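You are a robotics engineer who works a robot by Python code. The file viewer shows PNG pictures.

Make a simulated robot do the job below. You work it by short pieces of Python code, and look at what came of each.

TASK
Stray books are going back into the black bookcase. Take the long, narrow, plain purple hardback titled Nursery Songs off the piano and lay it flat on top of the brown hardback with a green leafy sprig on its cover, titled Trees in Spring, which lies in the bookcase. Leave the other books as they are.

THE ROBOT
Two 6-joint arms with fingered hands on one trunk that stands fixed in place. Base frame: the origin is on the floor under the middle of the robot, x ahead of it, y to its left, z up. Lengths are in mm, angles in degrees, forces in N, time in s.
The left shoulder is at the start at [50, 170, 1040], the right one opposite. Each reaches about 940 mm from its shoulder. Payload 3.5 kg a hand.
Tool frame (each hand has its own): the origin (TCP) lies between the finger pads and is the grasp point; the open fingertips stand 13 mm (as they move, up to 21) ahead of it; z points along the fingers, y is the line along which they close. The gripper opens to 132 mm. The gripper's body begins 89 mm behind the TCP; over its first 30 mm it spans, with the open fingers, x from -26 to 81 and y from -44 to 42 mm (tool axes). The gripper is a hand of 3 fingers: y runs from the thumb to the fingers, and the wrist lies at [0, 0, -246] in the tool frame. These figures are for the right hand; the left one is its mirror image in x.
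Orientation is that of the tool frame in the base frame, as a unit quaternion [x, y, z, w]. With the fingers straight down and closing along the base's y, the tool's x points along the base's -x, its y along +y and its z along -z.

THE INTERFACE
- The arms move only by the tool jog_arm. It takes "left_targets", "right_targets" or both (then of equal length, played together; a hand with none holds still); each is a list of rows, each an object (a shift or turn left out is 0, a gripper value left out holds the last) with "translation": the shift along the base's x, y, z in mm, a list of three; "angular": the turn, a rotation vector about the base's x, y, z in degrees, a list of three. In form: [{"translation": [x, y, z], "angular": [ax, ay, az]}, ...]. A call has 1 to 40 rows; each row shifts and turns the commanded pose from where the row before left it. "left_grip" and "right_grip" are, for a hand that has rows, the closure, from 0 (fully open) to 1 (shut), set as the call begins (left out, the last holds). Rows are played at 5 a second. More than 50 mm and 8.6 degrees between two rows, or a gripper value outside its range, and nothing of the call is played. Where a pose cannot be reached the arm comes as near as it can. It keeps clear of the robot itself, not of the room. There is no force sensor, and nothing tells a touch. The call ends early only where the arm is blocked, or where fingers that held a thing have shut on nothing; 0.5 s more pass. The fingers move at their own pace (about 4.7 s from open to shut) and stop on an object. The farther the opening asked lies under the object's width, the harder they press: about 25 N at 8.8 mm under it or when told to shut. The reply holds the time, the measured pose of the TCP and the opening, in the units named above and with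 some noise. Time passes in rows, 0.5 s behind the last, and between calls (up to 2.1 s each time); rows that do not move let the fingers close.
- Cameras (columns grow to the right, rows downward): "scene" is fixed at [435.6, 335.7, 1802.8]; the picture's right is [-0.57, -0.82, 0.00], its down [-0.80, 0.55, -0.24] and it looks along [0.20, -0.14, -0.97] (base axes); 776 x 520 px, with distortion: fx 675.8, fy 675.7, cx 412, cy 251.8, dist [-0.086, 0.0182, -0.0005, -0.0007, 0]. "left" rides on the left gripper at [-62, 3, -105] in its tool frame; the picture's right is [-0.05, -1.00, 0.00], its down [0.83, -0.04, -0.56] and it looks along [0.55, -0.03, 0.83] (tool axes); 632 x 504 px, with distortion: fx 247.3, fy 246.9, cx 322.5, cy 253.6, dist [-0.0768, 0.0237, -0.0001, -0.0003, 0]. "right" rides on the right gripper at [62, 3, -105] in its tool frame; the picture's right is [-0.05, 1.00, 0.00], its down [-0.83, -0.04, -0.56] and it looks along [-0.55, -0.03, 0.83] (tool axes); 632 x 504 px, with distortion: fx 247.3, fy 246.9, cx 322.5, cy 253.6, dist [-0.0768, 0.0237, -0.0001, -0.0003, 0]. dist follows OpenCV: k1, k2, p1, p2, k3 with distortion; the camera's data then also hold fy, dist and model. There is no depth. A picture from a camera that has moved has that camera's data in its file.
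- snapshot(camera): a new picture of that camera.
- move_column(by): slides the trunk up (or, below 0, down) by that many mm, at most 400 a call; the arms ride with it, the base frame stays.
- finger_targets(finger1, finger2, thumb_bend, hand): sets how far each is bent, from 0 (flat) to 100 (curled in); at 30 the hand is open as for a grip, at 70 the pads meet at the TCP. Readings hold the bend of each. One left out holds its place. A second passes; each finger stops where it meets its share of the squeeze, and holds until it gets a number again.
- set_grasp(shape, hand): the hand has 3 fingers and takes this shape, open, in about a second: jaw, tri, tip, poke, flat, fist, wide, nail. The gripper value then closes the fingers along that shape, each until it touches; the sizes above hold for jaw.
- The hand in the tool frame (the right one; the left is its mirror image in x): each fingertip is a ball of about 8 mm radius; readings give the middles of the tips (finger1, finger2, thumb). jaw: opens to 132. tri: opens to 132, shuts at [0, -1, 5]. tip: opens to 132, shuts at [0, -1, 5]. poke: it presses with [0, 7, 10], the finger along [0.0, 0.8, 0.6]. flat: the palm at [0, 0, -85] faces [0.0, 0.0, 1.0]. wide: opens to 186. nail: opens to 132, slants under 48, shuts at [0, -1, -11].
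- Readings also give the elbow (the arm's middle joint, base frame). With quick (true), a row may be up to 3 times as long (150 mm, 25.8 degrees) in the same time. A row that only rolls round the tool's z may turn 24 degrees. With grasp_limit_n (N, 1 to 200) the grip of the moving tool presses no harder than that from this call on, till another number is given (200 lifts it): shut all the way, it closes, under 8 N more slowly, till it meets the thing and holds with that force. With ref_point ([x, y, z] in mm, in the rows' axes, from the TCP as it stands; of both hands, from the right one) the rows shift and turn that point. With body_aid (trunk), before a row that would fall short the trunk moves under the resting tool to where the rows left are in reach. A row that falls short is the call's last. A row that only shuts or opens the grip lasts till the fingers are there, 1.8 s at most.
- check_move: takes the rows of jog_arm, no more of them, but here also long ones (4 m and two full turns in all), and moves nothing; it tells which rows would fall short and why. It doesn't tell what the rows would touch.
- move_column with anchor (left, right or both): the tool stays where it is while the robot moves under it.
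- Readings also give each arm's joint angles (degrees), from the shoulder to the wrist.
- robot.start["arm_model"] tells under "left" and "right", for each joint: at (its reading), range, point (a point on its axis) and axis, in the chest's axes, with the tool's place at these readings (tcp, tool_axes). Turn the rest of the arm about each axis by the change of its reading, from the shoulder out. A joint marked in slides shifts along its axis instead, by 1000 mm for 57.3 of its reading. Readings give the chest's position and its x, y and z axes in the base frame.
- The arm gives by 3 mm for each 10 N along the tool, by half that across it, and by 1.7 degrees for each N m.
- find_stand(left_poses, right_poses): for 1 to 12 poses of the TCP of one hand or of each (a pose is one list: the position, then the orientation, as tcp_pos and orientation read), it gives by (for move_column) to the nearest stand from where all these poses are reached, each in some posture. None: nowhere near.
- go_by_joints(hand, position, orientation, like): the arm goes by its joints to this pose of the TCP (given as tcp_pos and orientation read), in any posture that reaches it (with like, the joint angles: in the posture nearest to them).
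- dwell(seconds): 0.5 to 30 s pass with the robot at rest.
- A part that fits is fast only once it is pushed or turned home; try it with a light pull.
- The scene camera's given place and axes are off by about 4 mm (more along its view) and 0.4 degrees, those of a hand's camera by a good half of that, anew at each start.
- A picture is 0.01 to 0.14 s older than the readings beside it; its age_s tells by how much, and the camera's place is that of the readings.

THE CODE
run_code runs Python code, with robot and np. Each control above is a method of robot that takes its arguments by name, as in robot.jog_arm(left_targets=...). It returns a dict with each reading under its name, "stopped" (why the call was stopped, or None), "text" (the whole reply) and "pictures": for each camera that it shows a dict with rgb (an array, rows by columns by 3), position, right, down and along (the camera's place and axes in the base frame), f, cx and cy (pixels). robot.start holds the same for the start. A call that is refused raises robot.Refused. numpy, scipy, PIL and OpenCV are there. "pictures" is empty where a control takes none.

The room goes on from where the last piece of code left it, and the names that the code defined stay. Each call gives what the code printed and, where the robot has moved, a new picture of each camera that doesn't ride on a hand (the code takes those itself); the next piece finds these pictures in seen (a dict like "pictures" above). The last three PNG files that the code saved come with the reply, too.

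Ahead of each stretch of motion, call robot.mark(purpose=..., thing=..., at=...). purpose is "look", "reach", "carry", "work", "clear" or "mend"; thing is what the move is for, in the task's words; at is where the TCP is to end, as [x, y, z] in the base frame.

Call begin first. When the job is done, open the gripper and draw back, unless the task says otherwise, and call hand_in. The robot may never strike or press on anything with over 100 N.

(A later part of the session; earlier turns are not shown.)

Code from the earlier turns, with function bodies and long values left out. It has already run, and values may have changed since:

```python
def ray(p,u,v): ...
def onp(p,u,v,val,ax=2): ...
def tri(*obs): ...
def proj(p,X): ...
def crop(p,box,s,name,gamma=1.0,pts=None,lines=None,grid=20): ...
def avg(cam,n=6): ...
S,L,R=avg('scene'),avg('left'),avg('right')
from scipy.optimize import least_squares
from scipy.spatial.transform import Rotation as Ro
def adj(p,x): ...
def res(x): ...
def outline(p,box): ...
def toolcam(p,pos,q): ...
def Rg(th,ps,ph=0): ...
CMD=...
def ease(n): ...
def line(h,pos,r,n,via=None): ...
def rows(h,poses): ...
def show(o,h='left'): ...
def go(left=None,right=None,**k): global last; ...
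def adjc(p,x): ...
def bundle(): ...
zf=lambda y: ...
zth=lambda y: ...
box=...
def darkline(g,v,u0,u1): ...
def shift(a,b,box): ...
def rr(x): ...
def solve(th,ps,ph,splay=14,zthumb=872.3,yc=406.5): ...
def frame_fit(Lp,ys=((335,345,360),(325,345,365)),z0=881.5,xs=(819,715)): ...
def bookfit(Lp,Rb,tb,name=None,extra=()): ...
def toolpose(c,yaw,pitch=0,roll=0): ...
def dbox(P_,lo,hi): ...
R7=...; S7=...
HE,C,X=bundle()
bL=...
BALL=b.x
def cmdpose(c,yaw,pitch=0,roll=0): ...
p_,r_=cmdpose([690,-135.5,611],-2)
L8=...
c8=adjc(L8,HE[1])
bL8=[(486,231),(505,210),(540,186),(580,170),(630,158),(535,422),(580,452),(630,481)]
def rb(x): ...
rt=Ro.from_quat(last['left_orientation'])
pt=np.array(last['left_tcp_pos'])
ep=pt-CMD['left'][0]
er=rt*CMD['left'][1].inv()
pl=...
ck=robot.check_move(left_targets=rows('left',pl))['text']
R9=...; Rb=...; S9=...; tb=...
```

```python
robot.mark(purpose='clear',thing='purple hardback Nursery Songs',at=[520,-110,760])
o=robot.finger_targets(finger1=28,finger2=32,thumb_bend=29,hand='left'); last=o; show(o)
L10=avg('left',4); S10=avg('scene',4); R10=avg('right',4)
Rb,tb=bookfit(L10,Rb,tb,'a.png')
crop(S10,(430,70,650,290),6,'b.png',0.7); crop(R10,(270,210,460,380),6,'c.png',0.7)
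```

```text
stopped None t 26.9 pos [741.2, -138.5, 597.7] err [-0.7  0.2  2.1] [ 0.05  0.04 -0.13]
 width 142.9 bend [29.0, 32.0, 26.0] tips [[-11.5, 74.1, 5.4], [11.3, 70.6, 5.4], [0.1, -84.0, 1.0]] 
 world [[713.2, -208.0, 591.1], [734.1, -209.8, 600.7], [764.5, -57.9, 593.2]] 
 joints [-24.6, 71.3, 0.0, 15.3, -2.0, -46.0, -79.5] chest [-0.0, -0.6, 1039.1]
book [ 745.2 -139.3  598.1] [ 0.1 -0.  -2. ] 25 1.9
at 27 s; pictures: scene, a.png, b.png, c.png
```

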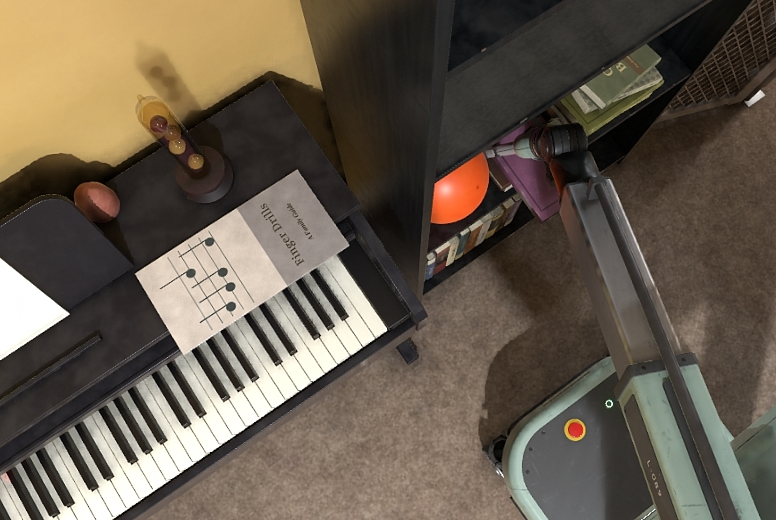

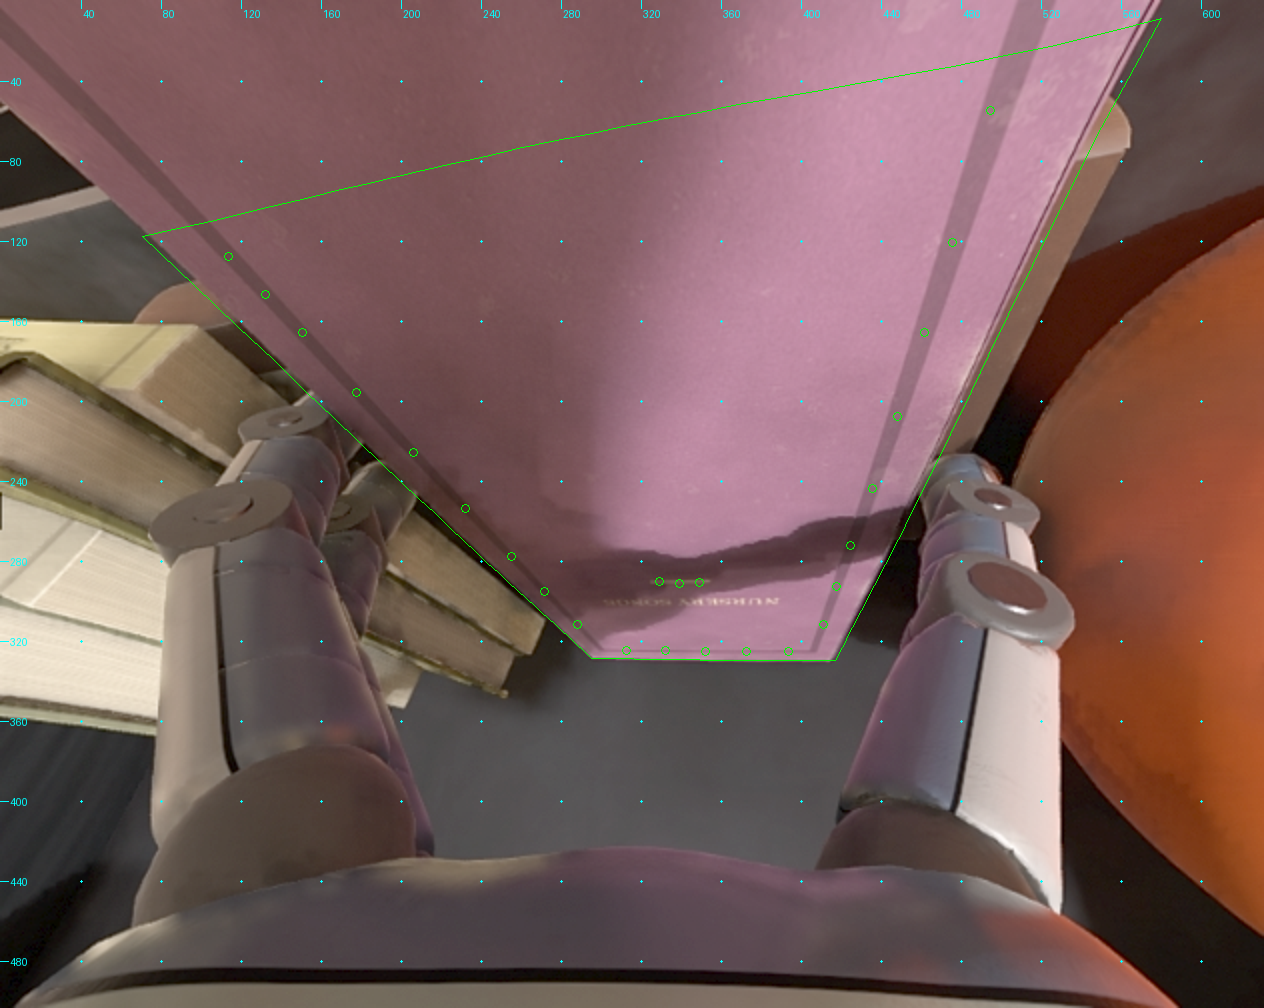

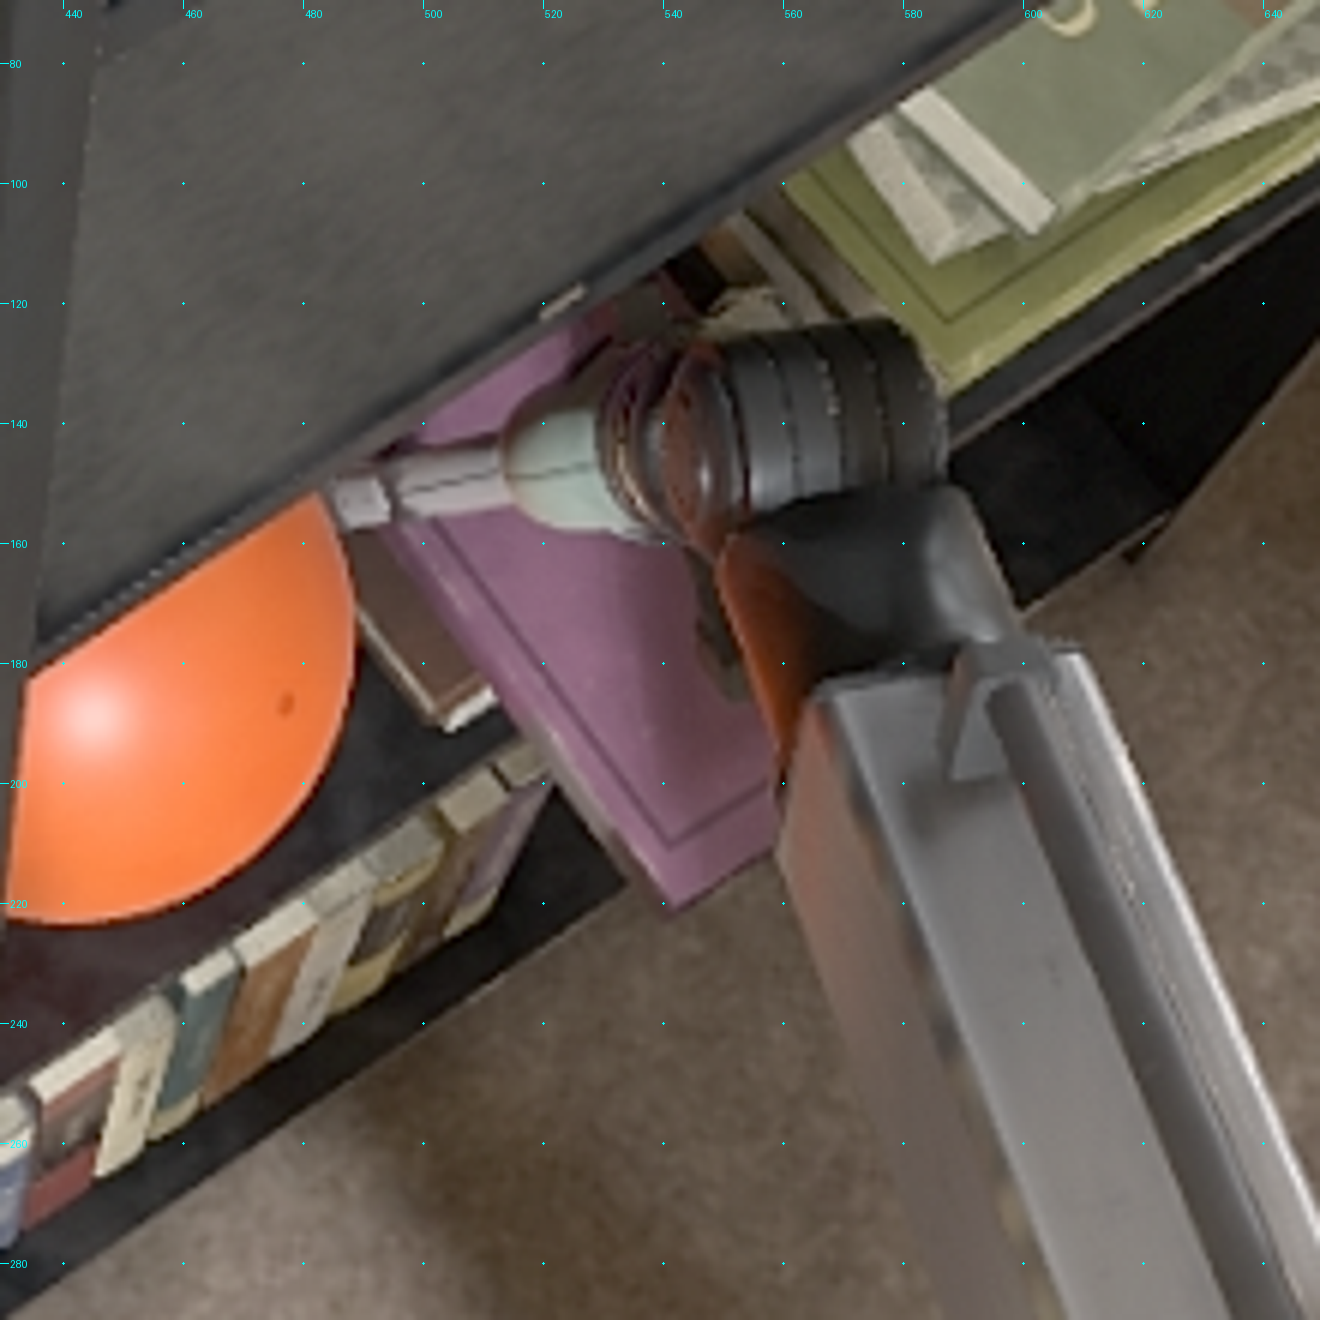

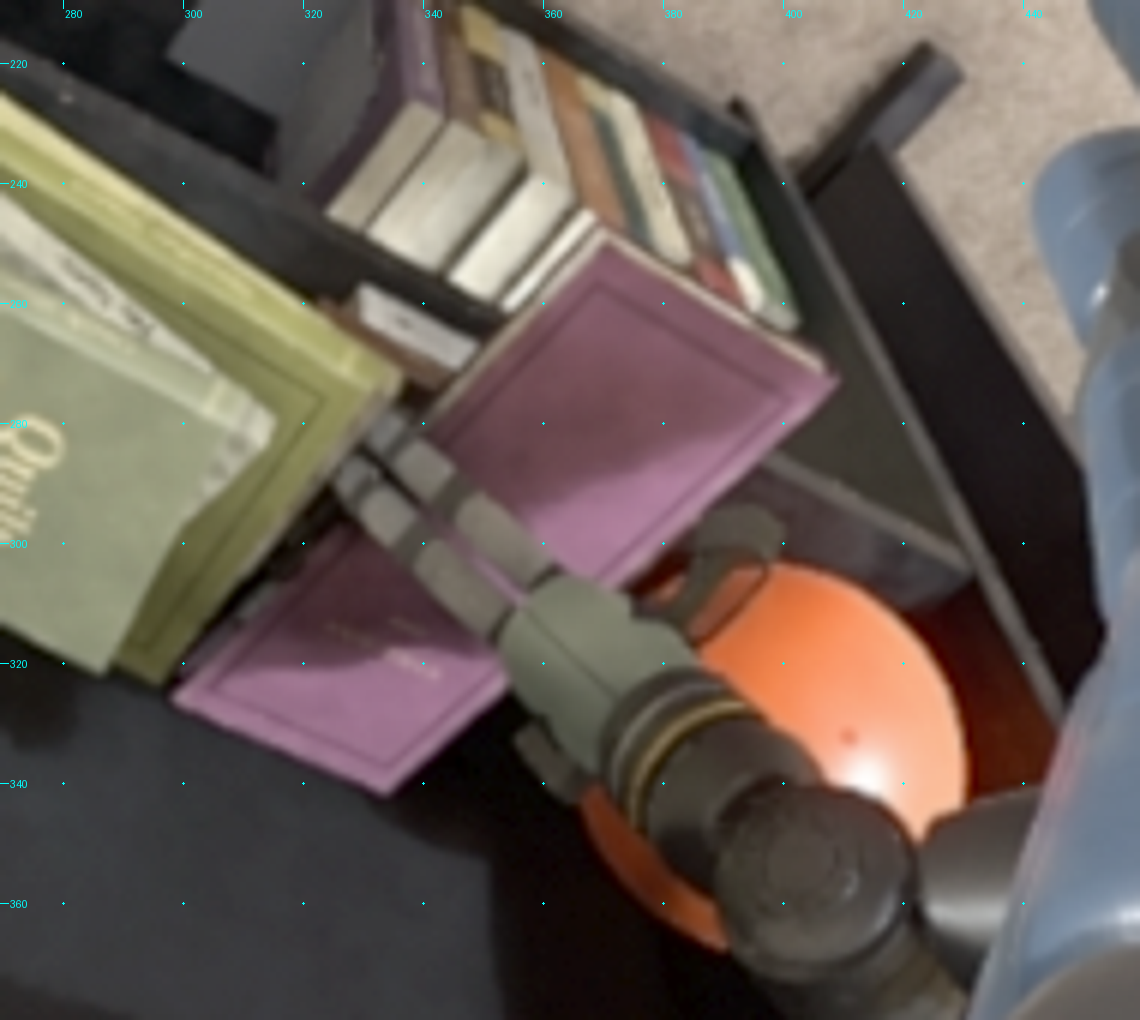

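```python
print('ball S',shift(S9,S10,(432,176,492,228)),shift(S7,S10,(432,176,492,228)),'ball R',shift(R9,R10,(405,305,440,340)))
c10=adjc(L10,HE[1])
bL10=[(509,232),(520,202),(545,167),(585,133),(630,110),(533,370),(575,422),(630,467)]
def rb(x):
    return [np.linalg.norm(np.cross(x[:3]-ray(p,*uv)[0],ray(p,*uv)[1]))-x[3] for p,pts in((C['L7'],bL[2:]),(c8,bL8),(c10,bL10)) for uv in pts]
s=least_squares(rb,BALL); B2=s.x; print(B2.round(1),np.round(s.fun[-8:],1))
rt=Ro.from_quat(last['left_orientation']); pt=np.array(last['left_tcp_pos'])
th=pt+rt.apply([[0,-84,1],[0,-76,-17],[0,-59,-47]])
D=np.array([[0,-1.5,2],[-7,-2,3.5],[-20,-2,4],[-38,-2,6],[-60,-2,14],[-84,-1,30],[-110,2,52],[-138,7,78],[-165,12,105],[-190,17,130],[-208,21,148],[-217,23,157]])
for d_ in np.vstack([[0,0,0],D]): print(d_,[(np.linalg.norm(th+d_-B[:3],axis=1)-B[3]-[8.5,9.5,11]).round(1) for B in(BALL,B2)])
crop(L10,(420,100,632,480),3,'a.png',0.6,pts=bL10)
```

```text
ball S [-0.05  0.02] [-0.03  0.02] ball R [0.07 0.05]
[763.7  35.7 620.1  88.5] [-0.8  1.   2.2  2.2  0.1 -1.9 -0.6 -0.6]
[0. 0. 0.] [array([-0.1,  0.8, 14. ]), array([ 0.4,  1.5, 15. ])]
[ 0.  -1.5  2. ] [array([ 0.8,  2. , 15.7]), array([ 1.3,  2.8, 16.7])]
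[-7.  -2.   3.5] [array([ 1. ,  3.2, 18.1]), array([ 1.6,  4. , 19.2])]
[-20.  -2.   4.] [array([ 2.4,  5.7, 22.2]), array([ 3.2,  6.7, 23.5])]
[-38.  -2.   6.] [array([ 6.7, 11.7, 30.1]), array([ 7.7, 12.9, 31.5])]
[-60.  -2.  14.] [array([14.9, 22.3, 43.4]), array([16.2, 23.8, 45. ])]
[-84.  -1.  30.] [array([27.5, 37.7, 61.8]), array([29.1, 39.4, 63.5])]
[-110.    2.   52.] [array([46. , 58.7, 85.4]), array([47.8, 60.5, 87.2])]
[-138.    7.   78.] [array([ 71.3,  85.8, 114.2]), array([ 73.2,  87.7, 116. ])]
[-165.   12.  105.] [array([100.4, 116. , 145.3]), array([102.4, 117.9, 147.2])]
[-190.   17.  130.] [array([129.8, 145.9, 175.7]), array([131.7, 147.8, 177.6])]
[-208.   21.  148.] [array([151.8, 168.2, 198.2]), array([153.8, 170.2, 200.1])]
[-217.   23.  157.] [array([163.1, 179.6, 209.7]), array([165.1, 181.5, 211.6])]
at 27 s; pictures: a.png
```

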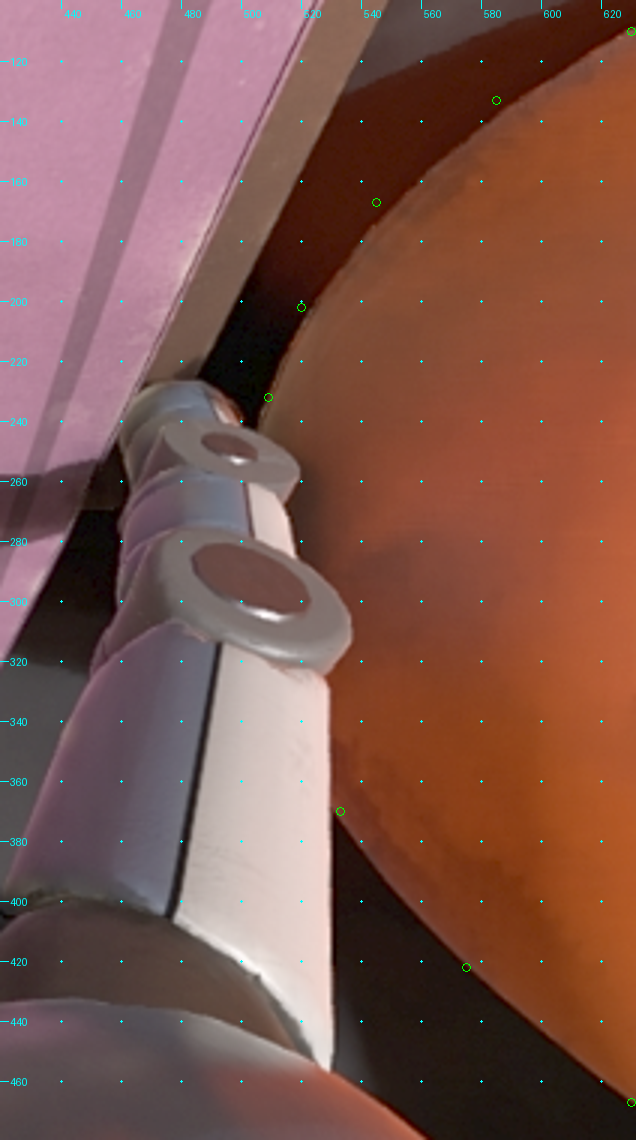

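```python
p,r_=CMD['left']
robot.mark(purpose='clear',thing='purple hardback Nursery Songs',at=(p+D[-1]).round(0).tolist())
pl=[(p+d_,r_) for d_ in D]
ck=robot.check_move(left_targets=rows('left',pl))['text']; print(ck)
if 'short' not in ck:
    o=go(pl)
    L11=avg('left',4); S11=avg('scene',4); R11=avg('right',4)
    crop(L11,(0,0,632,504),2,'a.png',0.7,grid=40,lines=[proj(adjc(L11,HE[1]),tb+Rb.apply(box(-158,158,-63.5,63.5,0)))])
    crop(S11,(430,50,690,290),5,'b.png',0.7); crop(R11,(200,190,460,380),5,'c.png',0.7)
    print('ball',shift(S7,S11,(432,176,492,228)),'stack',shift(S7,S11,(575,60,665,130)),'ornament',shift(S,S11,(130,90,235,205)),'booklet',shift(S7,S11,(140,180,350,350)))
```

```text
every row is in reach
left fingertips at the last pose, as now bent (base frame): [[496.0, -186.0, 747.0], [518.0, -187.0, 756.0], [547.0, -37.0, 749.0]]
stopped None t 29.9 pos [521.4, -116.0, 755.0] err [-3.5 -0.3  2.4] [ 0.05  0.04 -0.13]
 width 144.0 bend [28.0, 32.0, 25.0] tips [[-12.2, 76.6, 3.9], [11.4, 69.9, 5.4], [0.1, -84.0, 1.0]] 
 world [[491.5, -187.5, 749.6], [514.6, -186.6, 758.0], [544.7, -35.4, 750.5]] 
 joints [-33.5, 82.2, 0.0, 1.8, -6.2, -57.4, -69.4] chest [-0.2, -0.6, 1039.1]
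ball [-0.01  0.05] stack [ 0.67 -0.66] ornament [-0.05 -0.14] booklet [-0.  0.]
at 30 s; pictures: scene, a.png, b.png, c.png
```

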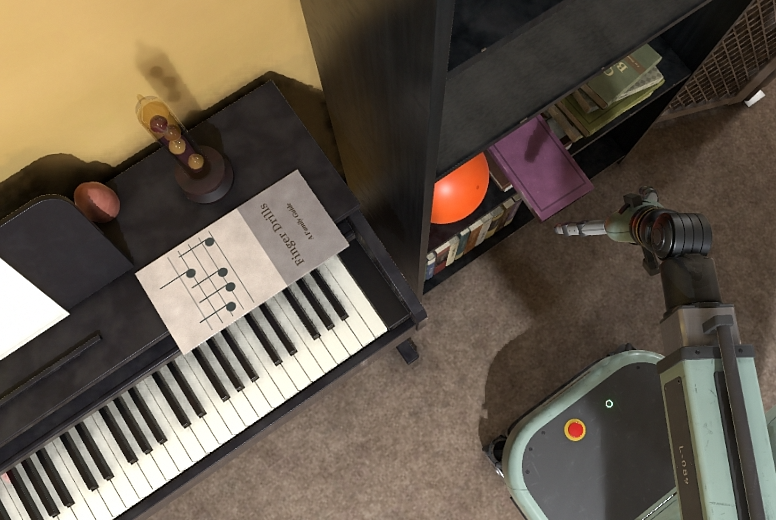

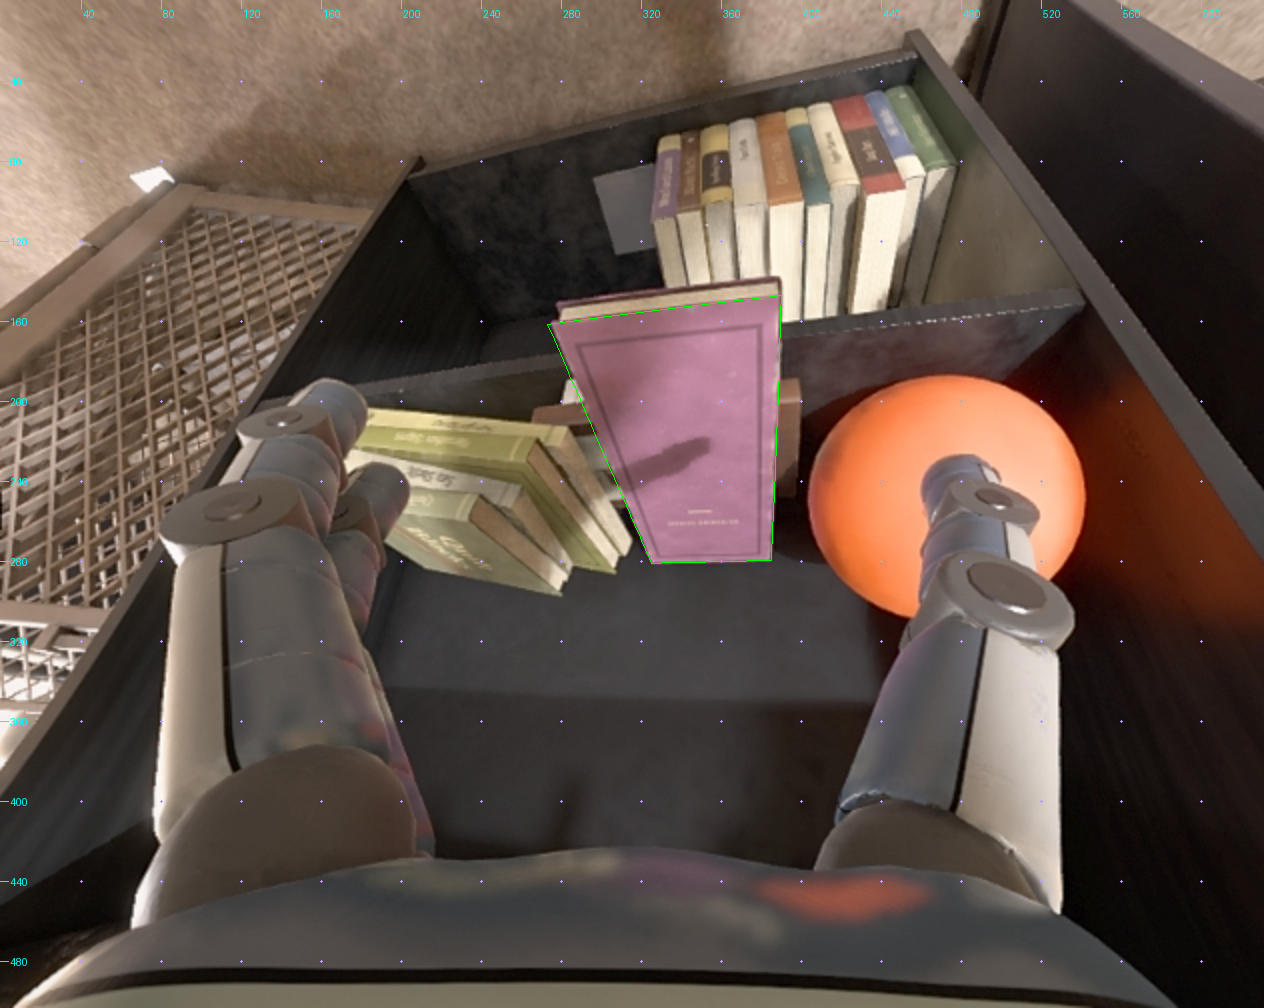

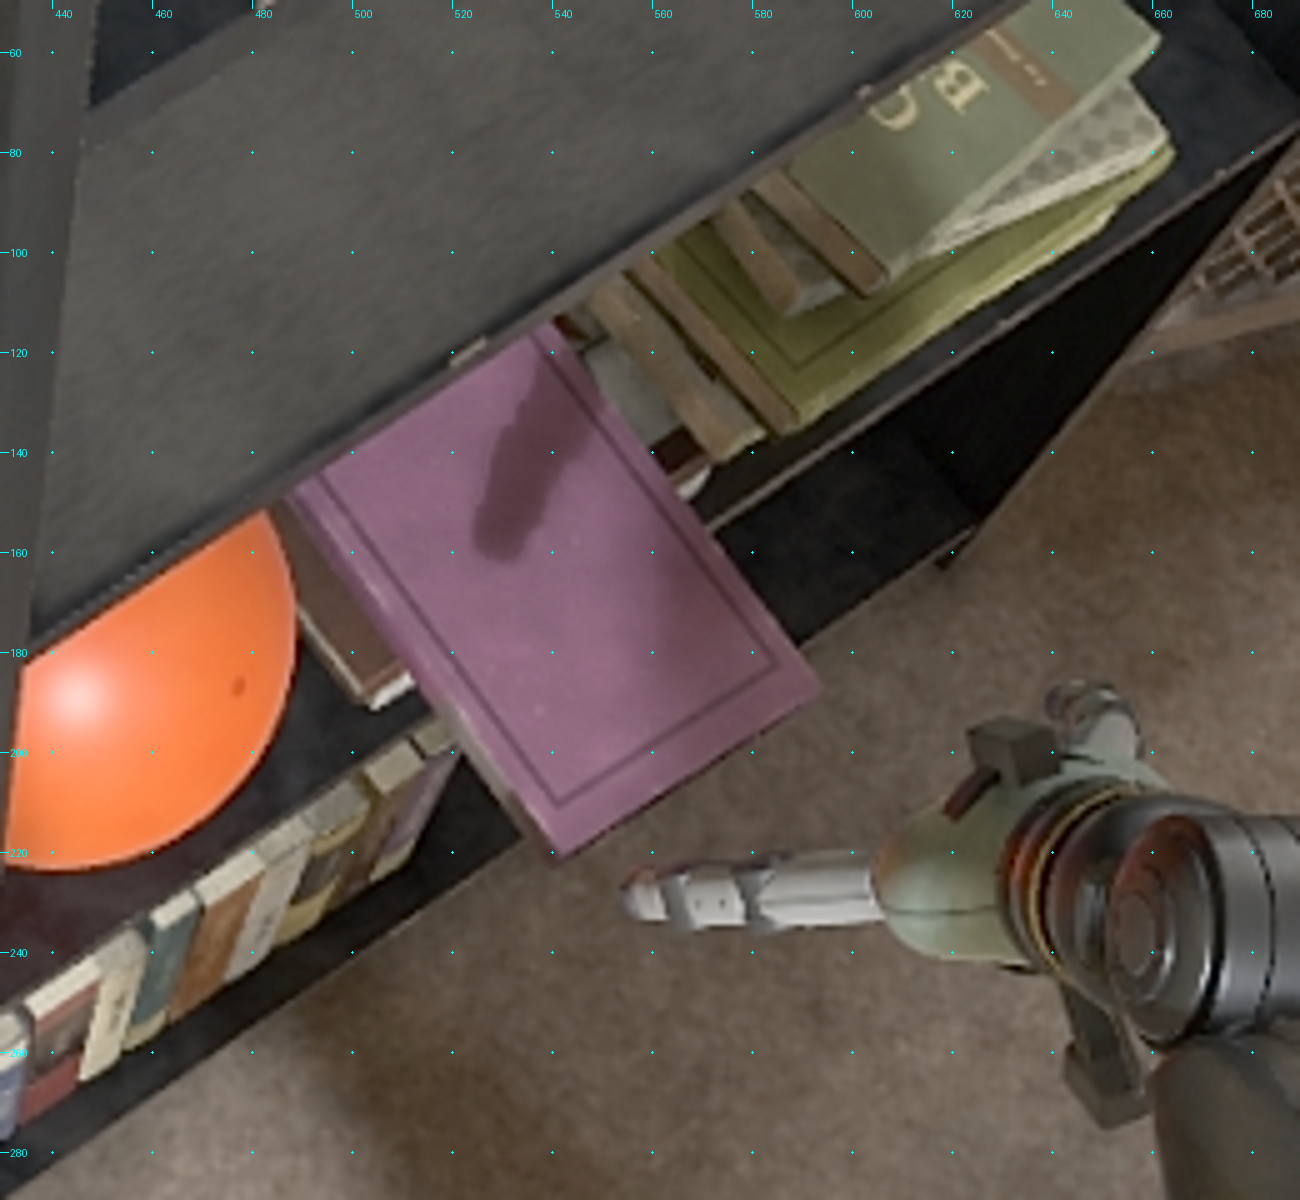

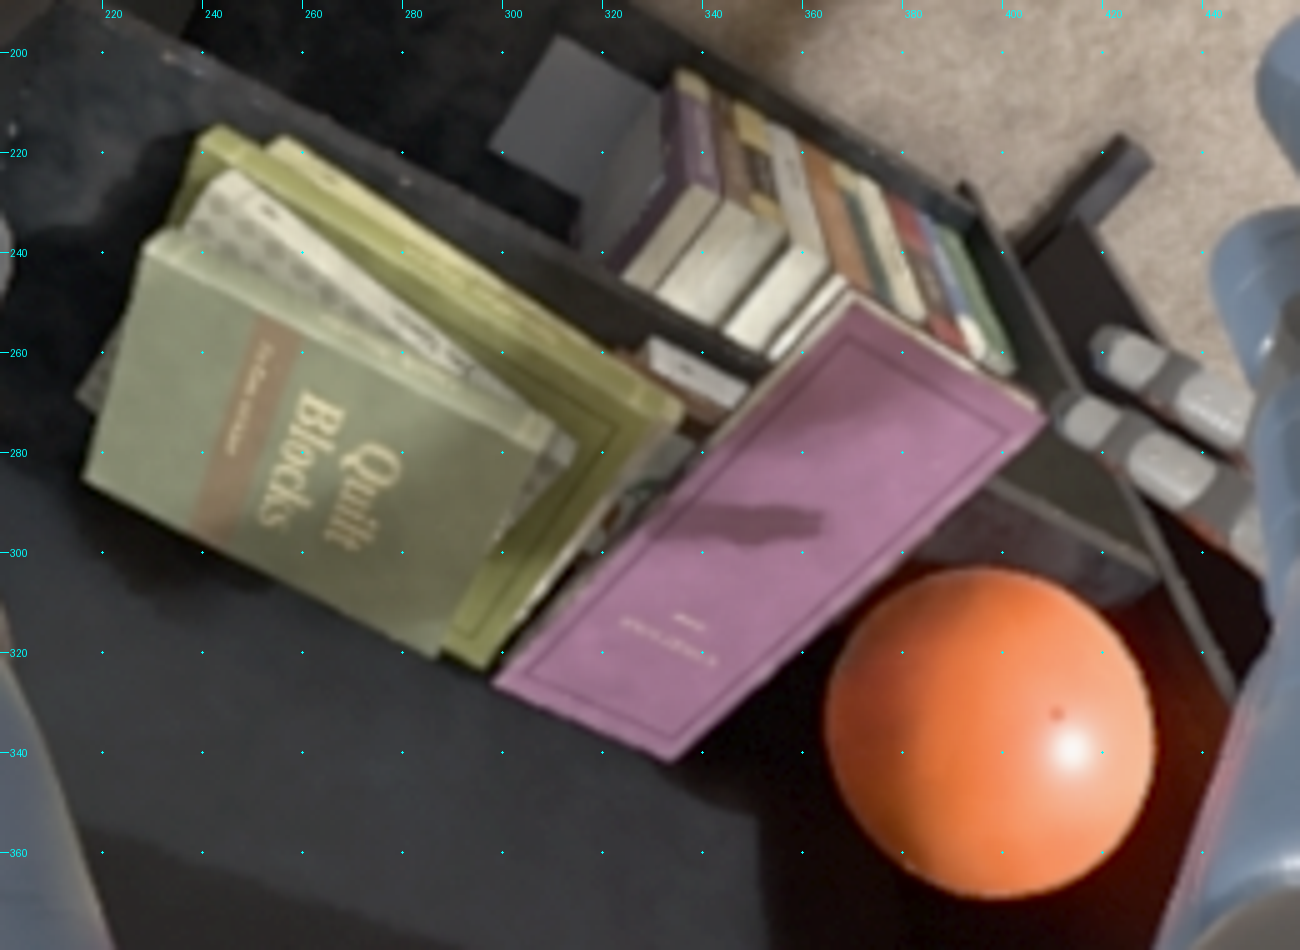

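```python
c11=adjc(L11,HE[1])
print(tri((c11,273.5,161.7),(C['S'],593.8,187.3),(C['R7'],370.5,250)))
print(tri((c11,388.5,147.5),(C['S'],541.5,221.3),(C['R7'],409,272.5)))
print(tri((c11,325,281),(C['R7'],297.8,326.5)),tri((c11,384.5,279),(C['R7'],333.8,342)))
print('brown',shift(S7,S11,(486,165,510,195)),'stack R',shift(R7,R11,(215,215,310,320)))
```

```text
(array([ 583. , -193.9,  601.6]), [1.3, 1.4, 0.8])
(array([587.8, -71.6, 598.2]), [1.3, 0.8, 0.8])
(array([ 897.9, -207.7,  599.9]), [0.7, 0.7]) (array([903.3, -81.9, 598.8]), [1.3, 1.3])
brown [0.11 0.23] stack R [-0.92 -0.84]
at 30 s; pictures: none, as the robot has not moved
```

Request:
hand_in()

```text
Handed in.
```

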